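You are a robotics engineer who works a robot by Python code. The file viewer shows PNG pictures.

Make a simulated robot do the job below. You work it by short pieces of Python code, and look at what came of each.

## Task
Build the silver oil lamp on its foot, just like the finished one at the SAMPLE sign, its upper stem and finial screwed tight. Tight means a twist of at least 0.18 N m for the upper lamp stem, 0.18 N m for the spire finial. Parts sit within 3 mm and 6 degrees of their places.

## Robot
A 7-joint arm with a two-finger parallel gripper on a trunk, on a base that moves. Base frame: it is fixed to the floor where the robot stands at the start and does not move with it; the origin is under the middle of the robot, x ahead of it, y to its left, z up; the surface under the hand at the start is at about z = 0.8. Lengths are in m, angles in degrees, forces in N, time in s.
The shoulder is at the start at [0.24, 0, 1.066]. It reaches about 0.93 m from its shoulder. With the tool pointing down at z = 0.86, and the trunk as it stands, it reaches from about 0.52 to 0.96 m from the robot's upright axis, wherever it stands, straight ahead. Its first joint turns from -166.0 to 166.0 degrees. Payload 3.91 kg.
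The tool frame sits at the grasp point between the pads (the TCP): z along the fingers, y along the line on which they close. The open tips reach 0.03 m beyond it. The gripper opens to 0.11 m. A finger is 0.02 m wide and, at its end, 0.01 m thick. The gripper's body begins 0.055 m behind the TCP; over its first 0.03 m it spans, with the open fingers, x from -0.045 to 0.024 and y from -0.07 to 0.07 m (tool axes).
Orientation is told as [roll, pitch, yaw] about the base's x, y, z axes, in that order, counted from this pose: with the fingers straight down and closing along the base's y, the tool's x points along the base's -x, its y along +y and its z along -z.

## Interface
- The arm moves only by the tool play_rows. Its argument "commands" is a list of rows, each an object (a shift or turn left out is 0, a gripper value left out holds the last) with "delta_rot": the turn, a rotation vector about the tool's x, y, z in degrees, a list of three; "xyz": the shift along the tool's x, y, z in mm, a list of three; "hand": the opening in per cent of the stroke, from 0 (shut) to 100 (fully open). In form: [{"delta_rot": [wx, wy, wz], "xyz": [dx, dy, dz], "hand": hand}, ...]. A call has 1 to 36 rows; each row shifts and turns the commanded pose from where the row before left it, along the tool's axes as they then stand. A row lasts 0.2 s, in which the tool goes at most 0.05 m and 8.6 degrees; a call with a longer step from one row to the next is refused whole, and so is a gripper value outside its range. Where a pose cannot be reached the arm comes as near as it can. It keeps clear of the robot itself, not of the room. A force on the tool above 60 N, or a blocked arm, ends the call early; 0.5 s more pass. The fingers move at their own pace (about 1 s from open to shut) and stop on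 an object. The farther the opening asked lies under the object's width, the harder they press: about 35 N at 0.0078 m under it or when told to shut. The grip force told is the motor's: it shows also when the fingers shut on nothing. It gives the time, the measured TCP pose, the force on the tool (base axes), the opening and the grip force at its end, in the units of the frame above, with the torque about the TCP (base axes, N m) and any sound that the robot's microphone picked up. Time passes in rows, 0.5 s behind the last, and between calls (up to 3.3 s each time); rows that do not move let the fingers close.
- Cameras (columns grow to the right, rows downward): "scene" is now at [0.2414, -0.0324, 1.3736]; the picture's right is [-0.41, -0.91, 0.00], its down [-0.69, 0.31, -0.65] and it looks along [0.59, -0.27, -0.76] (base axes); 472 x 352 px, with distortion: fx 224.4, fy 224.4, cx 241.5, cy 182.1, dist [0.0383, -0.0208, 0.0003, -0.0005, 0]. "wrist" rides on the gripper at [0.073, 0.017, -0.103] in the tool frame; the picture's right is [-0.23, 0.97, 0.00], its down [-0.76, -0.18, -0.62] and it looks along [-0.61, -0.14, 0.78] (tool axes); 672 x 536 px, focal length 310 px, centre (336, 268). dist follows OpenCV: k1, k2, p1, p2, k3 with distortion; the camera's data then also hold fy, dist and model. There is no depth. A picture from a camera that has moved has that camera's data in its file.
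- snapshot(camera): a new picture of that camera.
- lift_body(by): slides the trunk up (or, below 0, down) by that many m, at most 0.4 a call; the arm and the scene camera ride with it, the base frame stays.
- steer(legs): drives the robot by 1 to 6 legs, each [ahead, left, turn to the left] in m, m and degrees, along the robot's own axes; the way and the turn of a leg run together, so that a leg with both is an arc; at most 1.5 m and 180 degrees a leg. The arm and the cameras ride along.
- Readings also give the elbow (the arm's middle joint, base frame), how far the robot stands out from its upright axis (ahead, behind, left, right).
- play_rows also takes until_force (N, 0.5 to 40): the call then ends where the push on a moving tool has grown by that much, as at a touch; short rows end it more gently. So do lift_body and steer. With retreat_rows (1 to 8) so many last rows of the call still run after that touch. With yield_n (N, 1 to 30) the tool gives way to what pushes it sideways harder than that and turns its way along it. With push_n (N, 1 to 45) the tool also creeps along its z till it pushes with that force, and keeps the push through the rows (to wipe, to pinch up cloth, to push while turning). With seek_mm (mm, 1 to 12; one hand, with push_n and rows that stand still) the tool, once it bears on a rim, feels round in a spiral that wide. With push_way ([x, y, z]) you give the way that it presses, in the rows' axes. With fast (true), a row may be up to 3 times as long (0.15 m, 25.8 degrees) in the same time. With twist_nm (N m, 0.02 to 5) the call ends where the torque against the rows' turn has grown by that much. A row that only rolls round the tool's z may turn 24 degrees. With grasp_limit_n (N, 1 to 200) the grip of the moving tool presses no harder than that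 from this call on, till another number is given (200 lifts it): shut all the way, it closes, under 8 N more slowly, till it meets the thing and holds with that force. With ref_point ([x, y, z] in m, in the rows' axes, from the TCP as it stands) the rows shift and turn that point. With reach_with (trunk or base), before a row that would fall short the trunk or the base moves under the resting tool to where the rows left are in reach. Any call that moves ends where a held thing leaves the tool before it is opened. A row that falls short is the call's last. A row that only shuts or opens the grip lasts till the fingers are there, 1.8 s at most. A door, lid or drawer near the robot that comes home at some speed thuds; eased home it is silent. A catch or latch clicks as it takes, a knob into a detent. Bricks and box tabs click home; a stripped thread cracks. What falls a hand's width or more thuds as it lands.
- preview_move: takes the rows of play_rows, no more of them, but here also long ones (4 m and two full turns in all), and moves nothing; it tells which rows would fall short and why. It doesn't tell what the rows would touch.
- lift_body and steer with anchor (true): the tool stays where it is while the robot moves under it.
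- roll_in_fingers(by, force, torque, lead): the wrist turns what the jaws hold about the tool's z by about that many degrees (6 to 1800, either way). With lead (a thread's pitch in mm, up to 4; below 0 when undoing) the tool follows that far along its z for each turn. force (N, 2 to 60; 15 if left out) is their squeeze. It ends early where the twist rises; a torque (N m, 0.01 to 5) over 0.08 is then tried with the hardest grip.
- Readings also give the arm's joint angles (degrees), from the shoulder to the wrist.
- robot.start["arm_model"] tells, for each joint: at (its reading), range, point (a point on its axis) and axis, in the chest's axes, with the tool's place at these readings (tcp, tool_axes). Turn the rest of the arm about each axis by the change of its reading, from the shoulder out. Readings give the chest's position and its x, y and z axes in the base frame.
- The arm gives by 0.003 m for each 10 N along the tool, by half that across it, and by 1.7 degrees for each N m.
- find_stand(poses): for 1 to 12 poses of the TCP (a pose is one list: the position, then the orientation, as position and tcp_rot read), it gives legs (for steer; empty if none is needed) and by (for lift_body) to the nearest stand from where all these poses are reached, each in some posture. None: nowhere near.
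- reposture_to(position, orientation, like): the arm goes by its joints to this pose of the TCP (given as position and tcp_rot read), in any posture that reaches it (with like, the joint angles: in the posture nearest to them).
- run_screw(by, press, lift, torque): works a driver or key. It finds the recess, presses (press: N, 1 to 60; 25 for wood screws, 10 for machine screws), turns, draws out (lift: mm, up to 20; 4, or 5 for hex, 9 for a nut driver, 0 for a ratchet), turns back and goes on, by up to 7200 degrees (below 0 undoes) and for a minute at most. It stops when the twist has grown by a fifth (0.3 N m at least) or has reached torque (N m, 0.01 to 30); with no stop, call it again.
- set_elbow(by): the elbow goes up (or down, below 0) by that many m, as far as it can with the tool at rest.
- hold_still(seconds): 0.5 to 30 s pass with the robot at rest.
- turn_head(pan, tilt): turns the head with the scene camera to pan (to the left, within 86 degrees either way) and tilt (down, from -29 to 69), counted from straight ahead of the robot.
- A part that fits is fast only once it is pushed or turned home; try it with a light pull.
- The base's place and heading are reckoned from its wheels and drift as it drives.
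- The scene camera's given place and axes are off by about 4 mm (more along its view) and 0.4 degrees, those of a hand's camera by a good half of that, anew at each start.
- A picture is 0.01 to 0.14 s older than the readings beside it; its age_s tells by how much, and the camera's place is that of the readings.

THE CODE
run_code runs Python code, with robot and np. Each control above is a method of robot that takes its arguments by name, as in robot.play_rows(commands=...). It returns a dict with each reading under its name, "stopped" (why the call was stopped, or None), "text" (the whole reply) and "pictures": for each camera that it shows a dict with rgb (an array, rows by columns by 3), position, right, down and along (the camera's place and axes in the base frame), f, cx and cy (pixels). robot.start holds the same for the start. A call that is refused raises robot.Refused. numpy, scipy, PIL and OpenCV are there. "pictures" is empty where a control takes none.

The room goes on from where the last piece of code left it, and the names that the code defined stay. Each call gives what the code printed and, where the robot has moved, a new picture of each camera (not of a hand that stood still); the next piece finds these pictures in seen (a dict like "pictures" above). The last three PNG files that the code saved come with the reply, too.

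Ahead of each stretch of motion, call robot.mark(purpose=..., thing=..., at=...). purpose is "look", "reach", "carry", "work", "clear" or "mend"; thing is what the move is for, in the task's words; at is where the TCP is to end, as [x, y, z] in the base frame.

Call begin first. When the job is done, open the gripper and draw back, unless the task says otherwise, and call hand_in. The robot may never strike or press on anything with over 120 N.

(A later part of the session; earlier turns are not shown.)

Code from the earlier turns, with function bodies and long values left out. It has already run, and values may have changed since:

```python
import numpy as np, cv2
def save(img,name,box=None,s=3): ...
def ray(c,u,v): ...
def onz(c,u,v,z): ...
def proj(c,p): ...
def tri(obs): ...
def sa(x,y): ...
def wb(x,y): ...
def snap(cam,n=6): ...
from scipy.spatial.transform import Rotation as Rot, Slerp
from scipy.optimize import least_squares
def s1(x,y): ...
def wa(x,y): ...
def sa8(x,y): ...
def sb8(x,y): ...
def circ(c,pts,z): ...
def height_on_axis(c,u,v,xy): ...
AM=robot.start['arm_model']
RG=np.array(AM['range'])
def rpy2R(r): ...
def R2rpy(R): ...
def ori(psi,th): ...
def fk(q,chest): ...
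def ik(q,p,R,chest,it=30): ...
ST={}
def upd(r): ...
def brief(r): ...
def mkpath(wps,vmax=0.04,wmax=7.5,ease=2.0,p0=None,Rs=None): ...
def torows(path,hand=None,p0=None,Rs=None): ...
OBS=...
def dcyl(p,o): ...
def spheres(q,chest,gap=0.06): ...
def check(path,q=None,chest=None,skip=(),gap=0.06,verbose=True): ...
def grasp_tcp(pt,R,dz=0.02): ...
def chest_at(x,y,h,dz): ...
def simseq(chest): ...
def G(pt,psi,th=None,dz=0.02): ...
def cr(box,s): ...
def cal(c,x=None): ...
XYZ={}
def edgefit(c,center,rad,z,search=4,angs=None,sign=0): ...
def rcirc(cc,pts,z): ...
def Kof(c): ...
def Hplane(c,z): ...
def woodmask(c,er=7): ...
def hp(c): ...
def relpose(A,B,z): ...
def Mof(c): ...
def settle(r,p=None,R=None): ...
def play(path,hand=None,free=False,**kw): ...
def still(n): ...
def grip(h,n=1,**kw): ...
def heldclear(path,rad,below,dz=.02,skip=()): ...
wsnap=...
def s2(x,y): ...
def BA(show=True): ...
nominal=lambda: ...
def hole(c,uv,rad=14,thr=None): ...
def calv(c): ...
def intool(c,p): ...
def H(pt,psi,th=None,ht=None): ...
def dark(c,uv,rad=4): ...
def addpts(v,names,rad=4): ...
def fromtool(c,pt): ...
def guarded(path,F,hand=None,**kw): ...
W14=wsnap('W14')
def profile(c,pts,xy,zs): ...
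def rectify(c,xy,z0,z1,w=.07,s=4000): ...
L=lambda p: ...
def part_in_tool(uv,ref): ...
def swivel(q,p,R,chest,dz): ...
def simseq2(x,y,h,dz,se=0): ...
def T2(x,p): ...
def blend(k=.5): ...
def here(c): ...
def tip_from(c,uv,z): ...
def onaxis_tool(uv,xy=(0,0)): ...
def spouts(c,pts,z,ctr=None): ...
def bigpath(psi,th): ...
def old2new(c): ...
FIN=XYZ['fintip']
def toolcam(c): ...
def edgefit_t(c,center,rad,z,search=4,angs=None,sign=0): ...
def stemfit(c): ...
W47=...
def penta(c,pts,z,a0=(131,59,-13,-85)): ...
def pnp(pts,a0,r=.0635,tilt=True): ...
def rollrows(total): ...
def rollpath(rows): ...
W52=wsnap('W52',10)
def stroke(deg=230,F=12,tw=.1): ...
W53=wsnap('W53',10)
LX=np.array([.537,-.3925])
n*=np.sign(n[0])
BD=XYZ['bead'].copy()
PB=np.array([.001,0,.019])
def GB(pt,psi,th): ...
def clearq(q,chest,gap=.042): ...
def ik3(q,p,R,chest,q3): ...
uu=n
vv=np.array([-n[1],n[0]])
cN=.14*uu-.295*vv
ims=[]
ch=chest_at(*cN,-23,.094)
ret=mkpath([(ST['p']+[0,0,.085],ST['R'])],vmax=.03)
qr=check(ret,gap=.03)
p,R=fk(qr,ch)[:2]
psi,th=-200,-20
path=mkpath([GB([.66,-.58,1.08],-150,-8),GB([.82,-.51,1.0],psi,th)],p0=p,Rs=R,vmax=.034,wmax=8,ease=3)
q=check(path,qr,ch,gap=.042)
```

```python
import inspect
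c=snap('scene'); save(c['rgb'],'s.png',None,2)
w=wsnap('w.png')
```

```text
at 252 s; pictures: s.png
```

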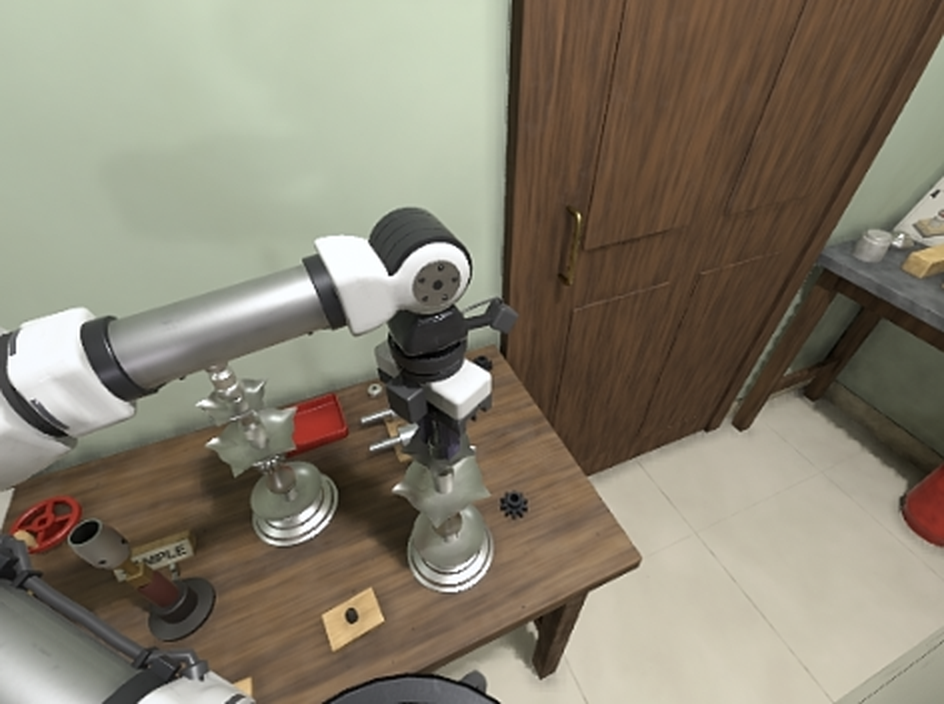

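```python
top=np.array([LX[0],LX[1],1.178])
robot.mark(purpose='clear',thing='small bowl',at=L(top))
blend(.6)
r=grip(27,n=1)
path=mkpath([(np.r_[ST['p'][:2],1.178],ST['R'])],vmax=.03,ease=3)
check(path,skip=('rod','sb','collar','bb'))
r=play(path)
print(r['text'])
```

```text
reading-cmd [-1.6  0.6 -0.2] cam-cmd [0.2 0.6 0.4] fk-cmd [-1.1  0.4  0.1] rot [-0.07  0.02  0.16]
{'stopped': None, 'time_s': 252.9, 'position': [0.5353, -0.3926, 1.0909], 'tcp_rot': [0.0, 0.2, 93.7], 'wrist_force': [0.3, 0.2, 0.7], 'ft_torque': [-0.03, 0.02, -0.01], 'finger_gap': 0.0293, 'grip_force': 0.1, 'joint angles': [-50.3, 103.9, 71.2, 132.9, 67.1, 93.8, -22.4], 'elbow': [0.6192, -0.0423, 1.2592], 'chest position': [0.2043, -0.133, 1.1613]} {'mean force': [0.03, 0.1, 0.25], "joints allow a turn about the tool's z of": [200.0, -160.0]}
rows 6 ikerr 0.0000 q [-50. 109.  61. 125.  57. 101. -20.] elbow [ 0.6085 -0.0493  1.2966] [((0.145, 'finger', 0), 'vaseon'), ((0.146, 'elbow', 0), 'sample'), ((0.164, 'body', 0), 'sample_sb'), ((0.176, 'finger', 0), 'sample_bb')]
reading-cmd [-0.5 -0.   0.8] cam-cmd [-0.8  1.1 -0.4] fk-cmd [-1.8  0.6 -0.6] rot [-0.19 -0.05  0.13]
{'stopped': None, 'time_s': 254.5, 'position': [0.5364, -0.3932, 1.1788], 'tcp_rot': [0.1, 0.2, 93.7], 'wrist_force': [0.5, -0.8, -0.1], 'ft_torque': [-0.04, -0.03, 0.02], 'finger_gap': 0.0293, 'grip_force': 0.2, 'joint angles': [-50.0, 109.4, 60.7, 125.4, 56.8, 100.5, -20.4], 'elbow': [0.609, -0.0493, 1.2957], 'chest position': [0.2043, -0.133, 1.1613]} {"joints allow a turn about the tool's z of": [200.0, -160.0]}
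time_s: 254.5
position: [0.5364, -0.3932, 1.1788]
tcp_rot: [0.1, 0.2, 93.7]
wrist_force: [0.5, -0.8, -0.1]
ft_torque: [-0.04, -0.03, 0.02]
finger_gap: 0.0293
grip_force: 0.2
joint angles: [-50.0, 109.4, 60.7, 125.4, 56.8, 100.5, -20.4]
elbow: [0.609, -0.0493, 1.2957]
joints allow a turn about the tool's z of: [200.0, -160.0]
trunk travel left (down, up): [-0.676, 0.006]
robot x, y, heading: [0.0761, -0.0803, -22.9]
stands out: [0.607, 0.34, 0.34, 0.34]
chest position: [0.2043, -0.133, 1.1613]
chest axes: [[0.9202, -0.3915, 0.0001], [0.3915, 0.9202, 0.0], [-0.0001, 0.0, 1.0]]
head pan, tilt: [-24.0, 43.9]
at 254 s; pictures: scene, wrist
```

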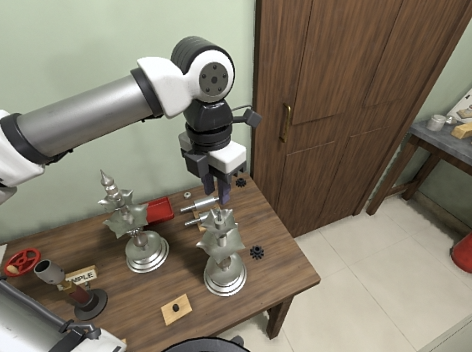

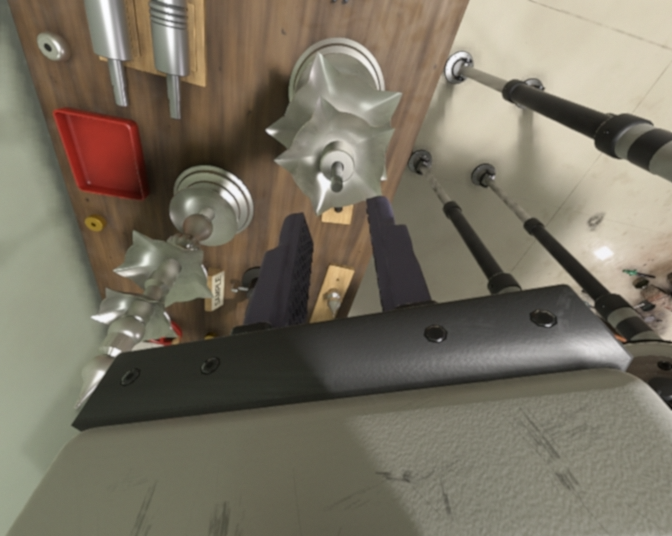

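```python
cS0=snap('scene'); wS0=wsnap('pre_steer')
b0=np.array(ST['r']['robot x, y, heading']); print(b0)
Rb=Rot.from_euler('z',b0[2],degrees=True).as_matrix()[:2,:2]
leg=Rb.T@(cN-b0[:2]); print(leg)
for t in np.linspace(0,1,6):
    ch=(ST['chest'][0]+np.r_[(cN-b0[:2])*t,0],ST['chest'][1])
    print(t,clearq(ST['q'],ch,.03))
chN=ch
pN=ST['p']+np.r_[cN-b0[:2],0]
path=mkpath([GB([.66,-.58,1.08],-150,-8),GB([.82,-.51,1.0],-200,-20)],p0=pN)
q1=check(path,chest=chN,gap=.042)
for dz in (.15,.2,.25,.3):
    q2=swivel(q1,*path[-1],chN,dz)
    p2=mkpath([GB([.868,-.503,.88],-200,-20),GB([BD[0],BD[1],.812],-200,-20)],p0=path[-1][0],Rs=path[-1][1])
    print(dz,np.round(q2),fk(q2,chN)[2][3]); q3=check(p2,q=q2,chest=chN,gap=.042)
print(RG)
save(cS0['rgb'],'s.png',None,2); save(wS0['rgb'],'w.png',(0,0,480,340),2)
```

```text
[  0.0761  -0.0803 -22.9   ]
[ 0.0372 -0.2513]
0.0 ((np.float64(0.18580402470073698), 'sample'), (np.float64(0.04247252997351868), 'rod'))
0.2 ((np.float64(0.17905149282705426), 'sample'), (np.float64(0.056647778609470595), 'rod'))
0.4 ((np.float64(0.15546175777843613), 'sb'), (np.float64(0.0910808054503188), 'sb'))
0.6000000000000001 ((np.float64(0.1356181761879368), 'sb'), (np.float64(0.12332567056293935), 'sb'))
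0.8 ((np.float64(0.12142002719533986), 'rod'), (np.float64(0.16445765835205634), 'sb'))
1.0 ((np.float64(0.10764390178009993), 'rod'), (np.float64(0.2096193873702572), 'sb'))
rows 17 ikerr 0.0000 q [-64.  83.  77.  99. 107.  88. 145.] elbow [ 0.5272 -0.2108  1.127 ] [((0.051, 'upper', 12), 'sb'), ((0.059, 'elbow', 12), 'rod'), ((0.069, 'elbow', 16), 'sample_sb'), ((0.07, 'elbow', 16), 'sample')]
0.15 [-64. 110. 101.  99.  83.  61. 142.] [ 0.5112 -0.2204  1.2805]
rows 7 ikerr 0.0000 q [-55.  93. 114.  81.  95.  49. 145.] elbow [ 0.5566 -0.2569  1.1638] [((0.021, 'finger', 6), 'tray'), ((0.027, 'body', 6), 'wall'), ((0.027, 'elbow', 6), 'sample_sb'), ((0.028, 'body', 6), 'r1_3')]
0.2 [-61. 120. 110.  99.  74.  51. 144.] [ 0.5032 -0.2465  1.3294]
rows 7 ikerr 0.0000 q [-49. 102. 127.  81.  83.  39. 146.] elbow [ 0.5653 -0.2853  1.2125] [((0.021, 'finger', 6), 'tray'), ((0.027, 'body', 6), 'wall'), ((0.028, 'body', 6), 'r1_3'), ((0.03, 'body', 6), 'r1_1')]
0.25 [-61. 120. 111.  99.  73.  50. 145.] [ 0.5026 -0.2489  1.3327]
rows 7 ikerr 0.0000 q [-49. 102. 128.  81.  82.  38. 146.] elbow [ 0.566  -0.2889  1.217 ] [((0.021, 'finger', 6), 'tray'), ((0.027, 'body', 6), 'wall'), ((0.028, 'body', 6), 'r1_3'), ((0.03, 'body', 6), 'r1_1')]
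0.3 [-61. 120. 111.  99.  73.  50. 145.] [ 0.5026 -0.2489  1.3327]
rows 7 ikerr 0.0000 q [-49. 102. 128.  81.  82.  38. 146.] elbow [ 0.566  -0.2889  1.217 ] [((0.021, 'finger', 6), 'tray'), ((0.027, 'body', 6), 'wall'), ((0.028, 'body', 6), 'r1_3'), ((0.03, 'body', 6), 'r1_1')]
[[-164.  164.]
 [ -66.  124.]
 [-147.  147.]
 [   2.  147.]
 [-164.  164.]
 [-115.  115.]
 [-172.  172.]]
at 254 s; pictures: s.png, w.png
```

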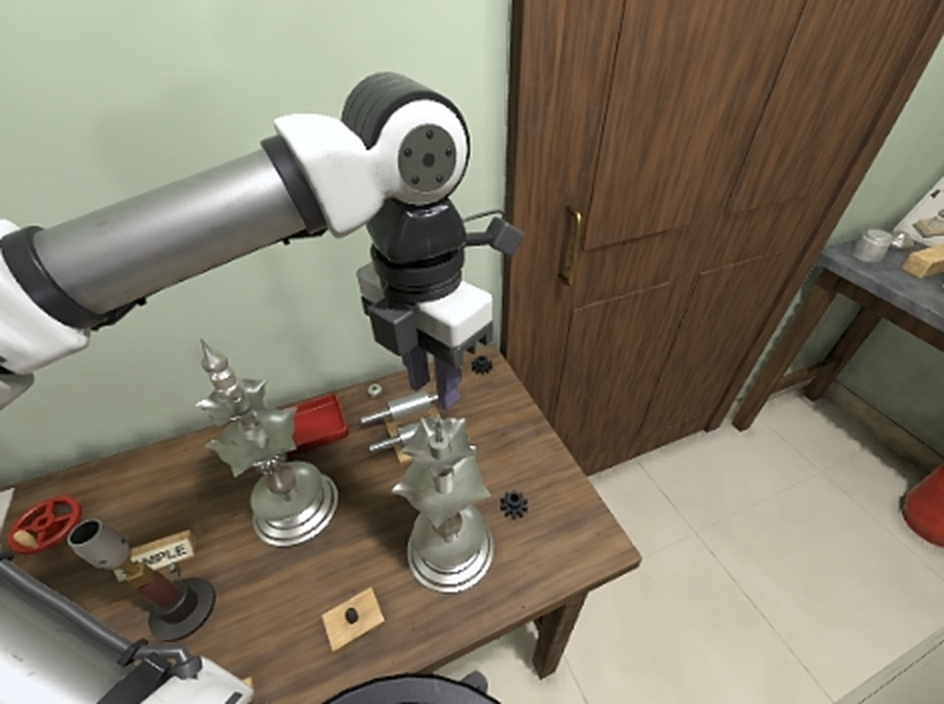

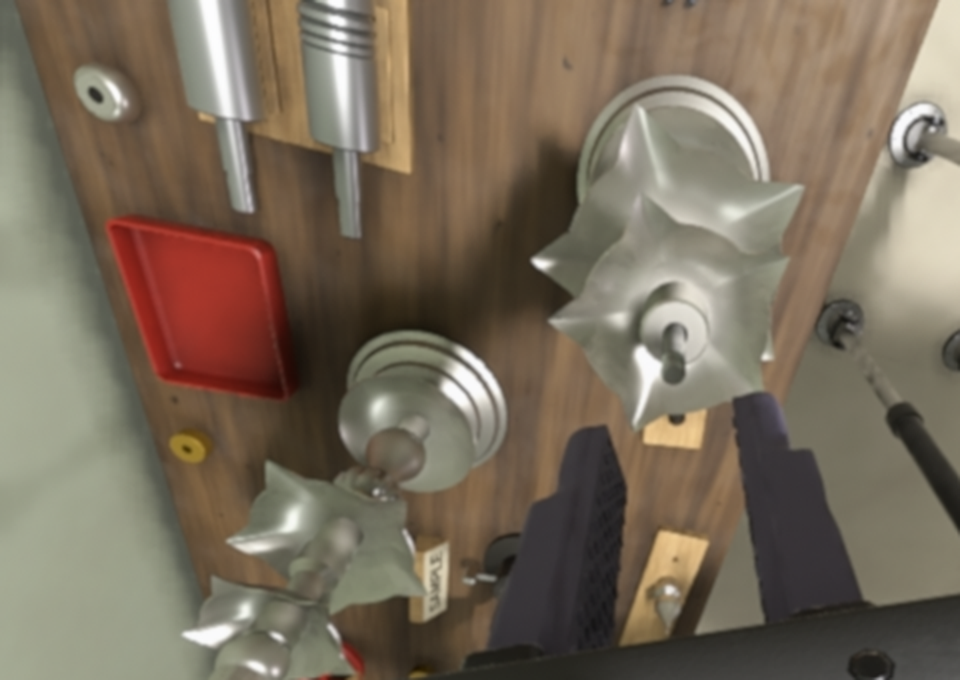

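```python
gb=GB([BD[0],BD[1],.812],-200,-20)
robot.mark(purpose='reach',thing='bead',at=L(gb[0]))
r=robot.steer(legs=[[float(leg[0]),float(leg[1]),0.0]])
settle(r); print(r['text'])
cS1=snap('scene'); wS1=wsnap('post_steer')
save(cS1['rgb'],'s.png',None,2); save(wS1['rgb'],'w.png',None,1.5)
```

```text
pose from readings [ 0.4708 -0.6453  1.1772] [ 0.4711 -0.6463  1.178 ]
{'stopped': None, 'time_s': 257.3, 'position': [0.4708, -0.6453, 1.1772], 'tcp_rot': [0.0, 0.1, 93.7], 'wrist_force': [0.5, -0.1, -0.6], 'ft_torque': [0.0, 0.0, 0.02], 'finger_gap': 0.0293, 'grip_force': 0.0, 'joint angles': [-49.9, 109.4, 60.7, 125.3, 56.8, 100.5, -20.4], 'elbow': [0.5425, -0.2989, 1.2962], 'chest position': [0.139, -0.3857, 1.1607]} {}
time_s: 257.3
position: [0.4708, -0.6453, 1.1772]
tcp_rot: [0.0, 0.1, 93.7]
wrist_force: [0.5, -0.1, -0.6]
ft_torque: [0.0, 0.0, 0.02]
finger_gap: 0.0293
grip_force: 0.0
joint angles: [-49.9, 109.4, 60.7, 125.3, 56.8, 100.5, -20.4]
elbow: [0.5425, -0.2989, 1.2962]
trunk travel left (down, up): [-0.676, 0.006]
robot x, y, heading: [0.011, -0.3307, -23.0]
stands out: [0.607, 0.34, 0.34, 0.34]
chest position: [0.139, -0.3857, 1.1607]
chest axes: [[0.9203, -0.3913, -0.0001], [0.3913, 0.9203, 0.0002], [0.0, -0.0002, 1.0]]
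head pan, tilt: [-24.0, 43.9]
at 257 s; pictures: scene, wrist, s.png, w.png
```

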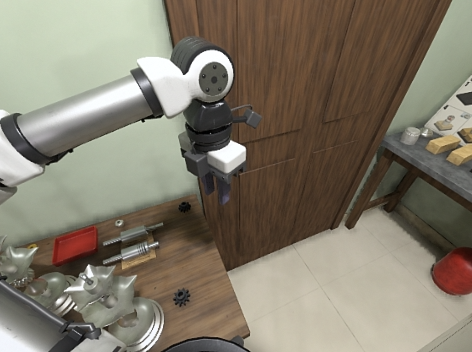

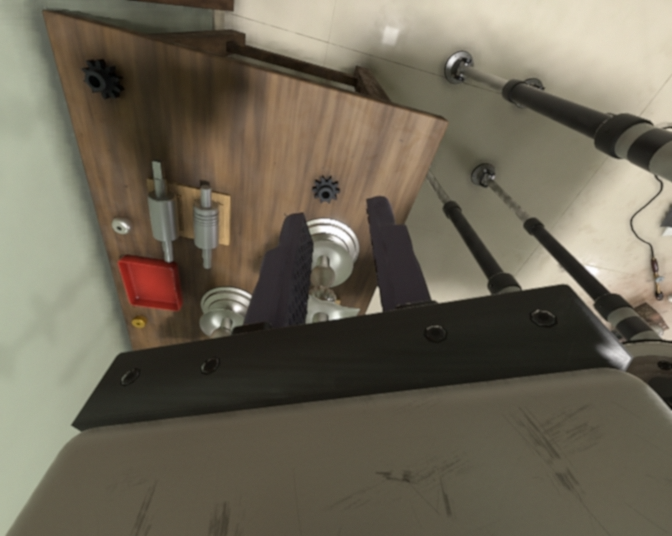

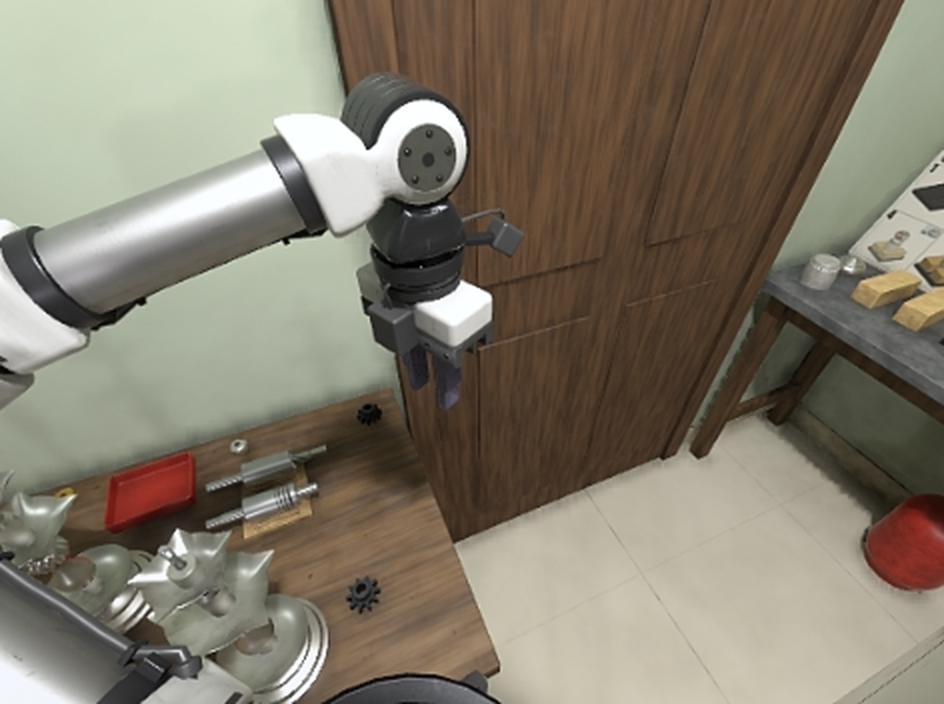

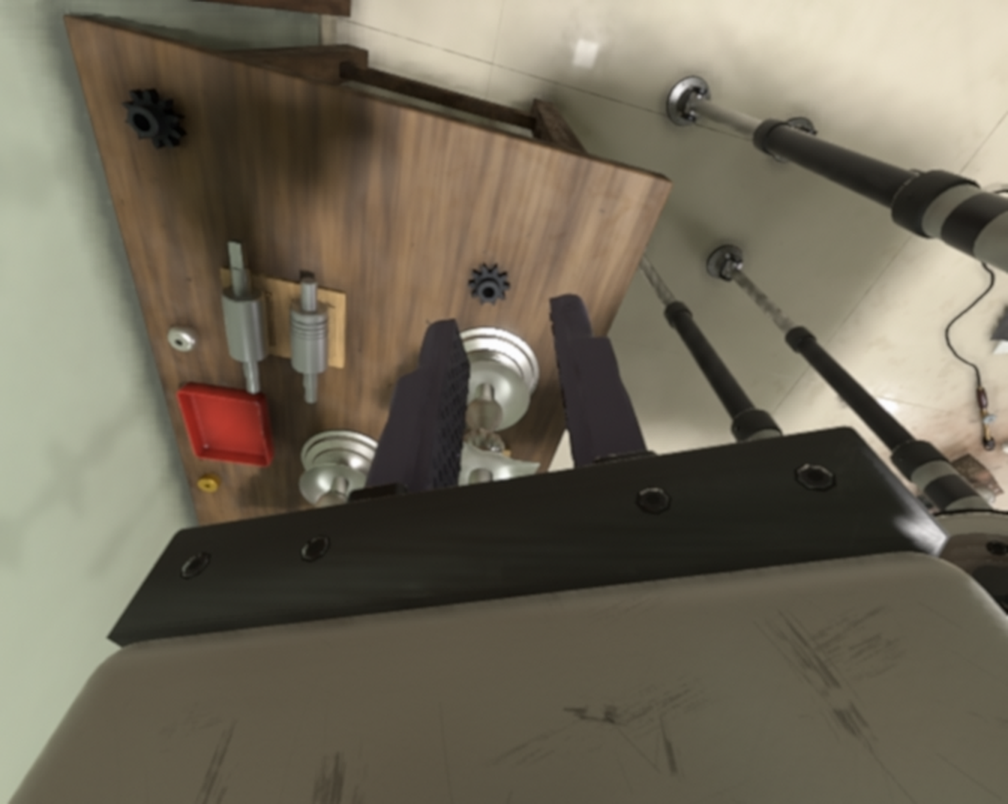

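```python
from PIL import Image, ImageDraw
def mont(items,name,hw=16,s=8):
    ims=[]
    for c,uv in items:
        u,v=int(round(uv[0])),int(round(uv[1]))
        im=Image.fromarray(c['rgb']).crop((u-hw,v-hw,u+hw+1,v+hw+1)).resize(((2*hw+1)*s,)*2,Image.BICUBIC)
        d=ImageDraw.Draw(im);x=(uv[0]-(u-hw)+.5)*s;y=(uv[1]-(v-hw)+.5)*s
        d.line([x-6,y,x+6,y],fill=(255,0,0));d.line([x,y-6,x,y+6],fill=(255,0,0));ims.append(im)
    n=min(4,len(ims));W=ims[0].size[0];M=Image.new('RGB',(W*n,W*((len(ims)+n-1)//n)))
    for i,im in enumerate(ims): M.paste(im,(W*(i%n),W*(i//n)))
    M.save(name)
PT={'bead':BD,'gear':XYZ['gear'],'corner':XYZ['corner'],'tip':np.r_[LX,1.1044]}
it=[]
for c in (wS1,cS1,wS0,cS0):
    for k,p in PT.items():
        uv=proj(cal(c),p)[0]; print(k,np.round(uv,1)); it.append((c,uv))
mont(it,'m.png')
```

```text
bead [120.2 230.3]
gear [325.2 195.9]
corner [447.7 123.6]
tip [315.6 404.3]
bead [116.7 222.2]
gear [179.2 294.6]
corner [248.9 332.9]
tip [ 77.5 275.7]
bead [48.4 46.7]
gear [342.6 -28.2]
corner [ 534.7 -171. ]
tip [337.2 186.7]
bead [186.6 193.6]
gear [257.  248.5]
corner [321.  278.6]
tip [217.6 210. ]
at 257 s; pictures: m.png
```

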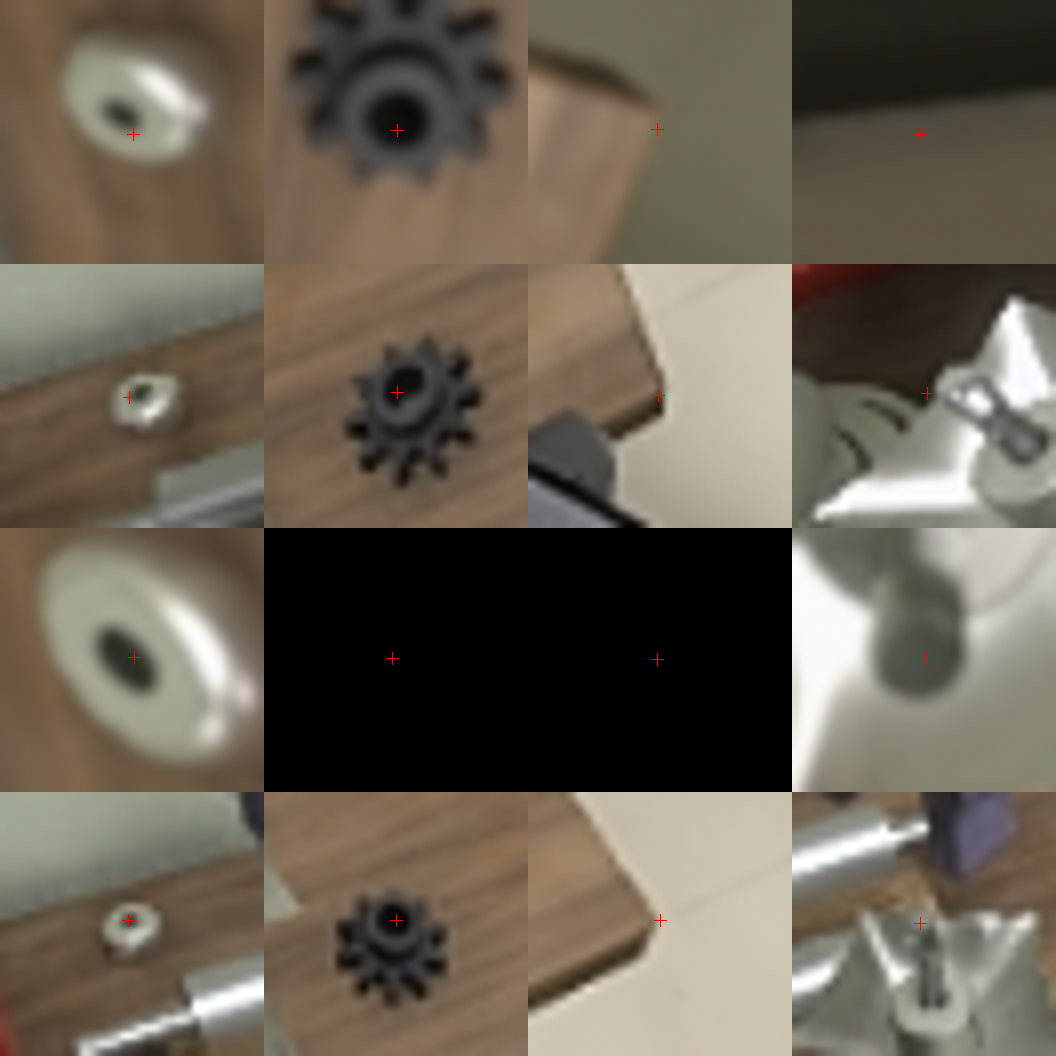

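```python
from scipy.optimize import least_squares
ob=[]
for c,k,uv0,rad in [(wS1,'bead',(118.6,228),3),(wS1,'gear',(325,194.3),5),(cS1,'bead',(118,221.6),1.8),(cS1,'gear',(180,293.3),3)]:
    uv=dark(c,uv0,rad); ob.append((c,PT[k],np.array(uv))); print(k,np.round(uv,2),np.round((onz(cal(c),*uv,PT[k][2])-PT[k])*1e3,1))
ob.append((wS1,PT['corner'],np.array([447.7,120.6])))
print('old wrist bead',np.round((onz(cal(wS0),*dark(wS0,(47.5,47),5),BD[2])-BD)*1e3,1))
print('old wrist tip',np.round((onz(cal(wS0),336.7,186.2,1.1044)-PT['tip'])*1e3,1))
f=lambda x:np.concatenate([proj(cal(c),T2(x,p))[0]-uv for c,p,uv in ob])
s=least_squares(f,np.zeros(3)); xD=s.x; print(xD,np.degrees(xD[2]),np.round(s.fun,2))
for k,p in PT.items(): print(k,np.round((T2(xD,p)-p)*1e3,1))
```

```text
bead [118.77 227.98] [-0.3 -4.6  0. ]
gear [325.38 194.51] [-0.7 -2.2  0. ]
bead [118.02 221.56] [-0.6 -4.2  0. ]
gear [179.91 293.57] [ 0.9 -2.8  0. ]
old wrist bead [1.4 0.1 0. ]
old wrist tip [ 0.3 -0.4  0. ]
[ 0.0005 -0.003  -0.0012] -0.07000907156588652 [ 0.13  0.32 -0.5  -0.76 -0.14 -0.05  0.45  0.05  0.25  0.55]
bead [-0.1 -4.1  0. ]
gear [-0.1 -3.6  0. ]
corner [-0.2 -3.4  0. ]
tip [ 0.  -3.7  0. ]
at 257 s; pictures: none, as the robot has not moved
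```

```python
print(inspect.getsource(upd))
for k,o in list(OBS.items()):
    p=T2(xD,[o[0],o[1],0]); OBS[k]=(float(p[0]),float(p[1]),o[2],o[3])
for k in XYZ: XYZ[k]=T2(xD,XYZ[k])
LX=T2(xD,np.r_[LX,0])[:2]; BD=T2(xD,BD); FIN=T2(xD,FIN); print(LX,BD,FIN)
def jcheck(qa,qb,chest,gap=.042,n=30,skip=()):
    best={};pa=fk(qa,chest)[0];pb=fk(qb,chest)[0];dev=0;zmin=9;ez=[]
    for i,t in enumerate(np.linspace(0,1,n)):
        q=qa+(qb-qa)*t;S=spheres(q,chest,gap);C=np.array([s[1] for s in S]);rad=np.array([s[2] for s in S])
        p,R,pts,_=fk(q,chest);e=(pb-pa)/np.linalg.norm(pb-pa);dev=max(dev,np.linalg.norm(np.cross(p-pa,e)));zmin=min(zmin,p[2]);ez.append(pts[3][2])
        for k,o in OBS.items():
            if k in skip: continue
            d=dcyl(C,o)-rad;j=d.argmin()
            if k not in best or d[j]<best[k][0]: best[k]=(round(float(d[j]),3),S[j][0],i)
    print('dev %.3f zmin %.3f elbow z %.3f..%.3f'%(dev,zmin,min(ez),max(ez)),sorted([(v,k) for k,v in best.items()])[:4])
ch=ST['chest']
for hv in ([.82,-.514,1.0],[.84,-.512,.95],[.85,-.51,.92]):
    hp=GB(hv,-200,-20)
    qh,e=ik([-58,120,115,95,74,48,144],*hp,ch); qh=swivel(qh,*hp,ch,.1)
    print(hv,np.round(qh,1),e,fk(qh,ch)[2][3]); jcheck(ST['q'],qh,ch)
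    p2=mkpath([GB([BD[0]-.008,BD[1]+.002,.88],-200,-20),GB([BD[0],BD[1],.812],-200,-20)],p0=hp[0],Rs=hp[1])
    q3=check(p2,q=qh,gap=.042); print(clearq(q3,ch))
    for dz in (-.05,-.1,-.15): 
        ql=swivel(qh,*hp,ch,dz); print('  lower',dz,np.round(ql),clearq(ql,ch)[0])
```

```text
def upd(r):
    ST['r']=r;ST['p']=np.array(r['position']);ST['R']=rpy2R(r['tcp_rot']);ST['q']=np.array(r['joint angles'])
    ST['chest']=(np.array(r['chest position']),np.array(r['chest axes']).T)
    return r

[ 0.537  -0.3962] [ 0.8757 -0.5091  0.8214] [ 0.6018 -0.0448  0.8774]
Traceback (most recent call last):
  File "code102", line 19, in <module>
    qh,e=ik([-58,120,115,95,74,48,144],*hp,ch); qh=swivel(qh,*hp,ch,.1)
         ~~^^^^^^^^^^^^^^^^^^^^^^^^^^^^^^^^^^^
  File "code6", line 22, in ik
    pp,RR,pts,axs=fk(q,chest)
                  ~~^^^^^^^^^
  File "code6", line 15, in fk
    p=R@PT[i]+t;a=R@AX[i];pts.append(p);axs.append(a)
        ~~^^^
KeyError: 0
at 257 s; pictures: none, as the robot has not moved
```

```python
import linecache
PT=np.array(AM['point'])
print(fk(ST['q'],ST['chest'])[0],ST['p'])
ch=ST['chest']
for hv in ([.82,-.514,1.0],[.84,-.512,.95],[.85,-.51,.92]):
    hp=GB(hv,-200,-20)
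    qh,e=ik([-58,120,115,95,74,48,144],*hp,ch); qh=swivel(qh,*hp,ch,.1)
    print(hv,np.round(qh,1),e,fk(qh,ch)[2][3]); jcheck(ST['q'],qh,ch)
    p2=mkpath([GB([BD[0]-.008,BD[1]+.002,.88],-200,-20),GB([BD[0],BD[1],.812],-200,-20)],p0=hp[0],Rs=hp[1])
    q3=check(p2,q=qh,gap=.042); print(clearq(q3,ch))
    for dz in (-.05,-.1,-.15,-.2): 
        ql=swivel(qh,*hp,ch,dz); print('  lower',dz,np.round(ql),clearq(ql,ch)[0])
```

```text
[ 0.4699 -0.6459  1.177 ] [ 0.471  -0.6458  1.1776]
[0.82, -0.514, 1.0] [-60.9 121.1 111.9  98.4  71.8  49.8 145.6] 4.187637829505376e-07 [ 0.4998 -0.2572  1.3354]
dev 0.074 zmin 1.018 elbow z 1.297..1.335 [((0.075, 'body', 28), 'wall'), ((0.107, 'upper', 0), 'rod'), ((0.109, 'body', 29), 'sample_sb'), ((0.11, 'cam', 28), 'sb')]
rows 7 ikerr 0.0000 q [-48. 103. 130.  81.  80.  37. 147.] elbow [ 0.5647 -0.2987  1.2209] [((0.021, 'finger', 6), 'tray'), ((0.027, 'body', 6), 'wall'), ((0.028, 'body', 6), 'r1_3'), ((0.03, 'body', 6), 'r1_1')]
((np.float64(0.04911006710903473), 'sample'), (np.float64(0.020947515616939593), 'tray'))
  lower -0.05 [-64. 111. 101.  98.  82.  60. 143.] (np.float64(0.11541427469105546), 'sample')
  lower -0.1 [-65. 102.  93.  98.  91.  69. 142.] (np.float64(0.09478602926644591), 'sample')
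  lower -0.15 [-65.  93.  85.  98.  98.  78. 143.] (np.float64(0.07846909747481334), 'sample')
  lower -0.2 [-64.  84.  78.  98. 106.  87. 145.] (np.float64(0.05308928101160029), 'sb')
[0.84, -0.512, 0.95] [-54.3 120.7 123.4  94.3  68.7  41.6 147.9] 4.061920129020846e-06 [ 0.5194 -0.2846  1.3281]
dev 0.091 zmin 0.968 elbow z 1.297..1.328 [((0.057, 'body', 27), 'wall'), ((0.091, 'finger', 28), 'r1_3'), ((0.092, 'finger', 27), 'r1_2'), ((0.093, 'finger', 29), 'r1_1')]
rows 6 ikerr 0.0000 q [-45. 106. 136.  81.  74.  33. 149.] elbow [ 0.567  -0.3152  1.2377] [((0.021, 'finger', 5), 'tray'), ((0.027, 'body', 5), 'wall'), ((0.028, 'body', 5), 'r1_3'), ((0.03, 'body', 5), 'r1_1')]
((np.float64(0.05622181426993467), 'sample'), (np.float64(0.020947536967003157), 'tray'))
  lower -0.05 [-60. 110. 110.  94.  82.  53. 144.] (np.float64(0.0930048362209402), 'sample')
  lower -0.1 [-63. 102. 101.  94.  91.  62. 143.] (np.float64(0.0755346734512792), 'sample')
  lower -0.15 [-64.  92.  92.  94.  99.  71. 144.] (np.float64(0.06537136290804163), 'sample')
  lower -0.2 [-63.  84.  84.  94. 107.  80. 146.] (np.float64(0.041736152897382195), 'sb')
[0.85, -0.51, 0.92] [-49.2 120.9 132.   91.8  64.1  35.7 150.6] 4.719996687350333e-05 [ 0.5307 -0.3071  1.3256]
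dev 0.104 zmin 0.938 elbow z 1.297..1.326 [((0.049, 'body', 28), 'wall'), ((0.062, 'finger', 27), 'r1_2'), ((0.063, 'finger', 28), 'r1_3'), ((0.064, 'finger', 26), 'r1_1')]
rows 5 ikerr 0.0000 q [-42. 109. 140.  81.  68.  29. 151.] elbow [ 0.5685 -0.3301  1.2501] [((0.021, 'finger', 4), 'tray'), ((0.027, 'body', 4), 'wall'), ((0.028, 'body', 4), 'r1_3'), ((0.03, 'body', 4), 'r1_1')]
((np.float64(0.06431725624328569), 'sample'), (np.float64(0.0209475417358933), 'tray'))
  lower -0.05 [-57. 111. 117.  92.  80.  47. 145.] (np.float64(0.08541379618081543), 'sample')
  lower -0.1 [-61. 101. 106.  92.  91.  57. 144.] (np.float64(0.0654454292158107), 'sample')
  lower -0.15 [-62.  92.  97.  92.  99.  66. 145.] (np.float64(0.05957649424851255), 'sample')
  lower -0.2 [-63.  84.  88.  92. 107.  75. 147.] (np.float64(0.03774906661785324), 'sb')
at 257 s; pictures: none, as the robot has not moved
```

```python
hp=GB([.83,-.513,.975],-200,-20)
qh,e=ik([-58,120,115,95,74,48,144],*hp,ch); qh=swivel(qh,*hp,ch,.1); qh=swivel(qh,*hp,ch,-.008)
print(np.round(qh,1),fk(qh,ch)[2][3]); jcheck(ST['q'],qh,ch)
gb=GB([BD[0],BD[1],.812],-200,-20)
robot.mark(purpose='reach',thing='bead',at=L(gb[0]))
r=robot.reposture_to(position=L(hp[0]),orientation=L(R2rpy(hp[1])),like=L(qh))
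print(r['text'])
settle(r,*hp) if not r['stopped'] else settle(r)
w=wsnap('bead_h1'); save(w['rgb'],'w.png',None,1.5)
print(proj(cal(w),BD), clearq(ST['q'],ST['chest']))
```

```text
[-59.1 118.7 114.6  96.5  73.7  48.2 145.4] [ 0.5109 -0.2608  1.3207]
dev 0.078 zmin 0.993 elbow z 1.297..1.321 [((0.066, 'body', 28), 'wall'), ((0.107, 'body', 29), 'sample_bb'), ((0.107, 'upper', 0), 'rod'), ((0.109, 'body', 29), 'sample_sb')]
time_s: 261.0
position: [0.825, -0.5109, 0.9934]
tcp_rot: [0.0, -20.2, -20.2]
wrist_force: [0.1, -0.4, 0.2]
ft_torque: [-0.01, 0.03, -0.01]
finger_gap: 0.0293
grip_force: 0.1
joint angles: [-62.6, 110.1, 105.1, 96.8, 83.3, 56.8, 143.1]
elbow: [0.5172, -0.2294, 1.2776]
trunk travel left (down, up): [-0.676, 0.006]
robot x, y, heading: [0.011, -0.3309, -23.0]
stands out: [0.842, 0.34, 0.364, 0.34]
chest position: [0.1389, -0.3856, 1.1605]
chest axes: [[0.9203, -0.3912, 0.0], [0.3912, 0.9203, -0.0001], [0.0, 0.0001, 1.0]]
head pan, tilt: [-24.0, 43.9]
reading-cmd [0.2 0.2 0.2] cam-cmd [-1.2 -0.2 -0.2] fk-cmd [-1.3 -0.2 -1.2] rot [-0.21 -0.09 -0.23]
{'stopped': None, 'time_s': 261.0, 'position': [0.825, -0.5109, 0.9934], 'tcp_rot': [0.0, -20.2, -20.2], 'wrist_force': [0.1, -0.4, 0.2], 'ft_torque': [-0.01, 0.03, -0.01], 'finger_gap': 0.0293, 'grip_force': 0.1, 'joint angles': [-62.6, 110.1, 105.1, 96.8, 83.3, 56.8, 143.1], 'elbow': [0.5172, -0.2294, 1.2776], 'chest position': [0.1389, -0.3856, 1.1605]} {}
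[[356.8    112.8532]] ((np.float64(0.1017223083249064), 'sample'), (np.float64(0.06846368281092276), 'wall'))
at 261 s; pictures: scene, wrist, w.png
```

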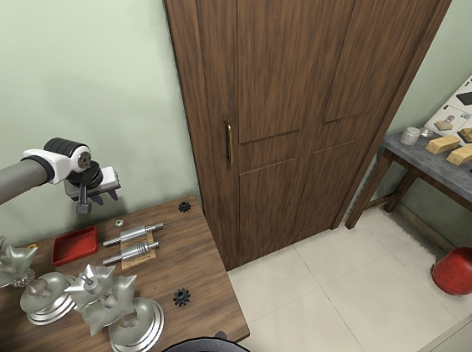

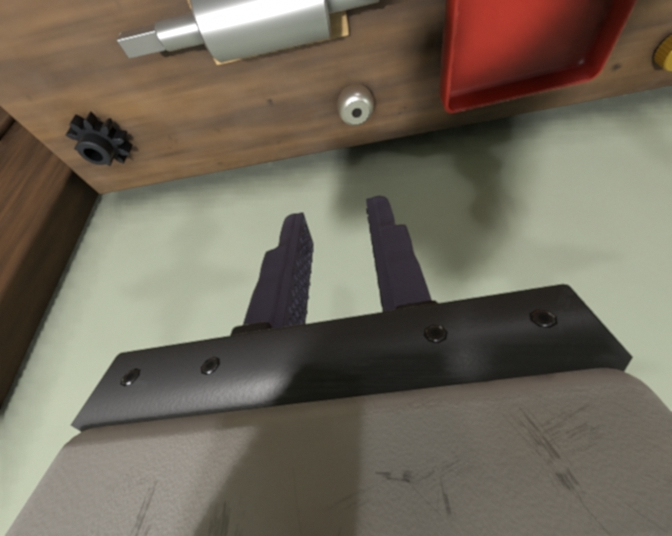

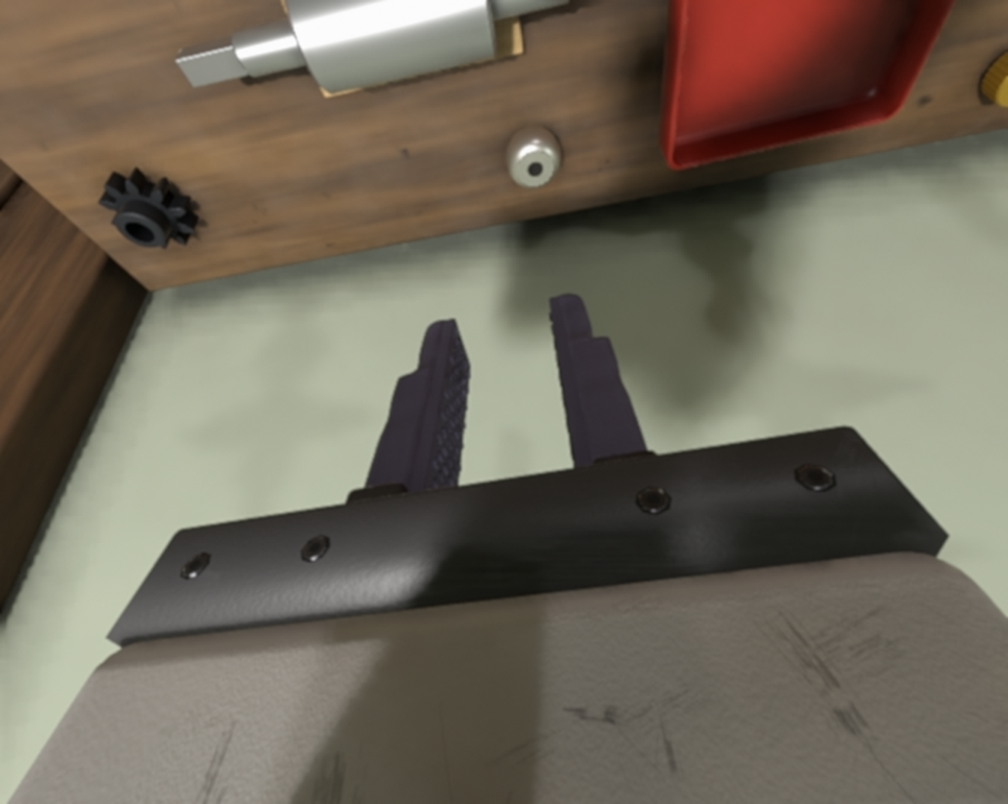

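```python
uv=dark(w,(357,112.8),7); print(uv, tip_from(w,uv,BD[2]))
print(tri([(cal(w),*uv),(cal(wS1),118.77,227.98),(cal(cS1),118.02,221.56)]) if True else '')
for nm,u_ in [('wall1',(100,193)),('wall2',(340,149)),('wall3',(660,90))]:
    p=onz(cal(w),*u_,.80);print(nm,p,p[:2]@uu, 'bead u',BD[:2]@uu)
for nm,u_ in [('tray corner',(446,110)),('tray edge',(443,60)),('tray edge',(446,2))]:
    p=onz(cal(w),*u_,.824);print(nm,p,(p-BD)[:2]@uu,(p-BD)[:2]@vv)
for dz in (0,.03,.045):
    q=swivel(ST['q'],ST['p'],ST['R'],ST['chest'],dz) if dz else ST['q']
    pa=mkpath([GB([BD[0]-.006,BD[1]+.002,.86],-200,-20)])
    qa=check(pa,q=q,gap=.044); print(clearq(qa,ST['chest']))
    pb=mkpath([GB([BD[0],BD[1],.812],-200,-20)],p0=pa[-1][0],Rs=pa[-1][1])
    qb=check(pb,q=qa,gap=.044); print(clearq(qb,ST['chest']))
print(robot.preview_move(commands=torows(pa+pb))['text'])
save(w['rgb'],'w.png',(320,70,400,140),10)
```

```text
(np.float64(356.3379732643381), np.float64(112.40162138852955)) [ 0.8754 -0.5093  0.8214]
(array([ 0.8757, -0.5094,  0.8209]), [array([0.1, 0.3]), array([0.2, 0. ]), array([-0., -0.])])
wall1 [ 0.807  -0.7904  0.8   ] 1.053077394795339 bead u 1.0054419972298232
wall2 [ 0.9124 -0.5464  0.8   ] 1.0537954000925 bead u 1.0054419972298232
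wall3 [ 1.03   -0.2729  0.8   ] 1.0542451302977336 bead u 1.0054419972298232
tray corner [ 0.9152 -0.4455  0.824 ] 0.011261533518604509 0.07400204733178667
tray edge [ 0.8751 -0.4367  0.824 ] -0.02911686984175432 0.06628656548658672
tray edge [ 0.8421 -0.4254  0.824 ] -0.06387492590180523 0.06364676960412524
rows 5 ikerr 0.0000 q [-56.  99. 114.  85.  90.  50. 146.] elbow [ 0.5481 -0.2558  1.2022] [((0.033, 'body', 4), 'wall'), ((0.034, 'finger', 4), 'tray'), ((0.044, 'finger', 4), 'r1_2'), ((0.046, 'finger', 4), 'r1_3')]
((np.float64(0.04752767047808229), 'sample'), (np.float64(0.03292045985816196), 'wall'))
rows 3 ikerr 0.0000 q [-54.  94. 117.  81.  93.  47. 146.] elbow [ 0.5561 -0.2668  1.1721] [((0.02, 'finger', 2), 'tray'), ((0.027, 'body', 2), 'wall'), ((0.028, 'body', 2), 'r1_3'), ((0.03, 'body', 2), 'r1_1')]
((np.float64(0.032693162701549705), 'sample_sb'), (np.float64(0.02094852865232134), 'tray'))
rows 5 ikerr 0.0000 q [-53. 104. 121.  85.  84.  44. 146.] elbow [ 0.551  -0.2717  1.231 ] [((0.033, 'body', 4), 'wall'), ((0.034, 'finger', 4), 'tray'), ((0.044, 'finger', 4), 'r1_2'), ((0.046, 'finger', 4), 'r1_3')]
((np.float64(0.05252613859465853), 'sample'), (np.float64(0.03292047674654065), 'wall'))
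rows 3 ikerr 0.0000 q [-51.  99. 124.  81.  86.  42. 146.] elbow [ 0.5611 -0.2821  1.1993] [((0.02, 'finger', 2), 'tray'), ((0.027, 'body', 2), 'wall'), ((0.028, 'body', 2), 'r1_3'), ((0.03, 'body', 2), 'r1_1')]
((np.float64(0.04486986950573628), 'sample'), (np.float64(0.020948519841856247), 'tray'))
rows 5 ikerr 0.0000 q [-51. 108. 126.  85.  79.  40. 147.] elbow [ 0.5526 -0.2851  1.2494] [((0.033, 'body', 4), 'wall'), ((0.034, 'finger', 4), 'tray'), ((0.044, 'finger', 4), 'r1_2'), ((0.046, 'finger', 4), 'r1_3')]
((np.float64(0.05946196652850244), 'sample'), (np.float64(0.03292048881908806), 'wall'))
rows 3 ikerr 0.0000 q [-49. 102. 129.  81.  81.  38. 147.] elbow [ 0.564  -0.2953  1.2168] [((0.02, 'finger', 2), 'tray'), ((0.027, 'body', 2), 'wall'), ((0.028, 'body', 2), 'r1_3'), ((0.03, 'body', 2), 'r1_1')]
((np.float64(0.04803713455078264), 'sample'), (np.float64(0.02094851263964227), 'tray'))
every row is in reach
at 261 s; pictures: scene, wrist, w.png
```

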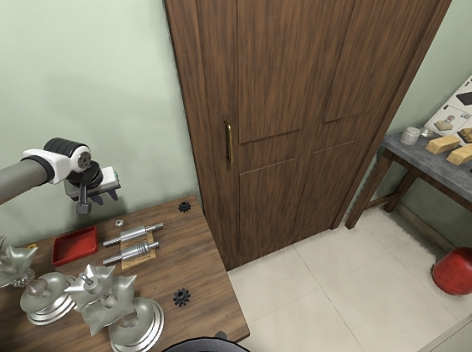

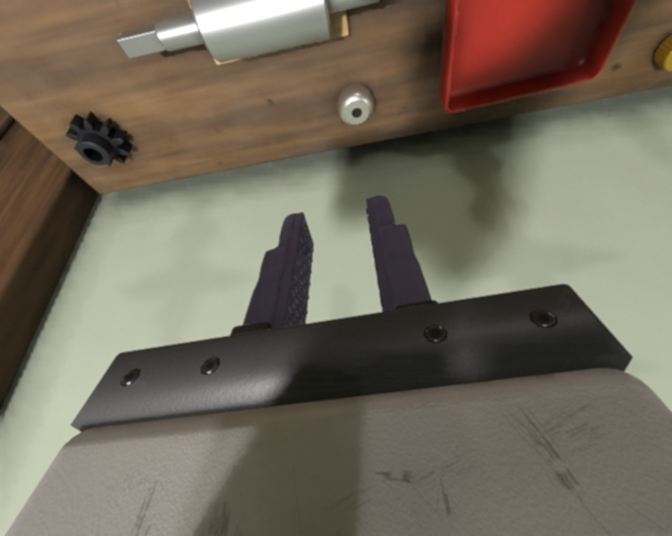

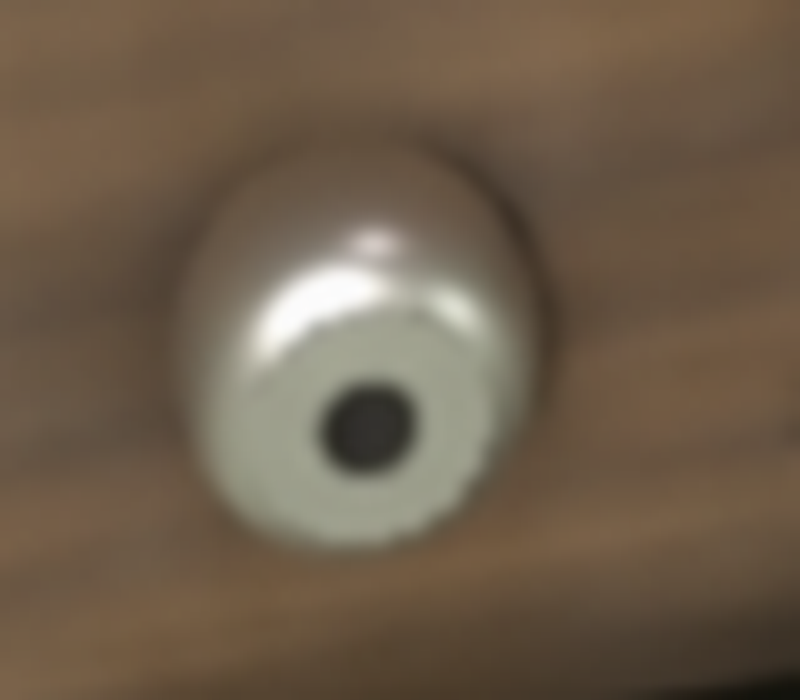

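```python
BD=np.array([.8755,-.5093,.8212])
pa=mkpath([GB([BD[0]-.005,BD[1]+.002,.862],-200,-20)],vmax=.035,ease=3)
qa=check(pa,gap=.044)
print(clearq(swivel(qa,*pa[-1],ST['chest'],-.035),ST['chest']))
r=play(pa,hand={0:39})
print(clearq(ST['q'],ST['chest']))
p_,R_=ST['p'].copy(),ST['R'].copy()
if not r['stopped'] and r['elbow'][2]<1.235:
    r=robot.set_elbow(by=float(1.26-r['elbow'][2])); print(r['text']); settle(r,p_,R_)
print(clearq(ST['q'],ST['chest']))
w=wsnap('bead_h2'); uvp=proj(cal(w),BD)[0]; print(uvp)
save(w['rgb'],'w.png',(240,90,460,300),4)
```

```text
rows 6 ikerr 0.0000 q [-56.  99. 114.  85.  90.  50. 146.] elbow [ 0.5481 -0.2561  1.2029] [((0.032, 'body', 5), 'wall'), ((0.036, 'finger', 5), 'tray'), ((0.046, 'finger', 5), 'r1_2'), ((0.047, 'elbow', 5), 'sample')]
((np.float64(0.04203710188230382), 'sample_sb'), (np.float64(0.03213132400389264), 'wall'))
reading-cmd [ 1.8 -0.6 -0.7] cam-cmd [ 2.6  0.4 -1.9] fk-cmd [ 0.  -0.1 -2.8] rot [-0.09 -0.13 -0.16]
{'stopped': None, 'time_s': 262.6, 'position': [0.8671, -0.506, 0.8795], 'tcp_rot': [0.0, -20.2, -20.2], 'wrist_force': [0.0, -0.4, -0.7], 'ft_torque': [-0.01, 0.02, 0.01], 'finger_gap': 0.0434, 'grip_force': 0.1, 'joint angles': [-56.3, 98.5, 113.4, 85.0, 90.4, 50.4, 146.2], 'elbow': [0.5472, -0.2568, 1.1995], 'chest position': [0.1389, -0.3858, 1.1605]} {"joints allow a turn about the tool's z of": [20.0, -330.0]}
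((np.float64(0.04705917694849028), 'sample'), (np.float64(0.032184065224293415), 'wall'))
time_s: 263.6
position: [0.8668, -0.5063, 0.88]
tcp_rot: [0.0, -20.3, -20.2]
wrist_force: [0.2, -0.3, 0.4]
ft_torque: [0.01, 0.02, -0.04]
finger_gap: 0.0434
grip_force: 0.0
joint angles: [-48.7, 110.4, 130.5, 85.1, 73.2, 36.6, 148.9]
elbow: [0.5539, -0.2983, 1.2674]
trunk travel left (down, up): [-0.676, 0.006]
robot x, y, heading: [0.0109, -0.3309, -23.0]
stands out: [0.878, 0.34, 0.34, 0.34]
chest position: [0.1387, -0.3859, 1.1604]
chest axes: [[0.9203, -0.3912, 0.0001], [0.3912, 0.9203, 0.0003], [-0.0002, -0.0003, 1.0]]
head pan, tilt: [-24.0, 43.9]
reading-cmd [ 1.5 -0.9 -0.2] cam-cmd [ 2.3  0.2 -1.4] fk-cmd [ 0.2 -1.  -1.6] rot [-0.08 -0.2  -0.12]
{'stopped': None, 'time_s': 263.6, 'position': [0.8668, -0.5063, 0.88], 'tcp_rot': [0.0, -20.3, -20.2], 'wrist_force': [0.2, -0.3, 0.4], 'ft_torque': [0.01, 0.02, -0.04], 'finger_gap': 0.0434, 'grip_force': 0.0, 'joint angles': [-48.7, 110.4, 130.5, 85.1, 73.2, 36.6, 148.9], 'elbow': [0.5539, -0.2983, 1.2674], 'chest position': [0.1387, -0.3859, 1.1604]} {}
((np.float64(0.06790753148457296), 'sample'), (np.float64(0.03200639840795895), 'wall'))
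[332.9021 178.9733]
at 264 s; pictures: scene, wrist, w.png
```

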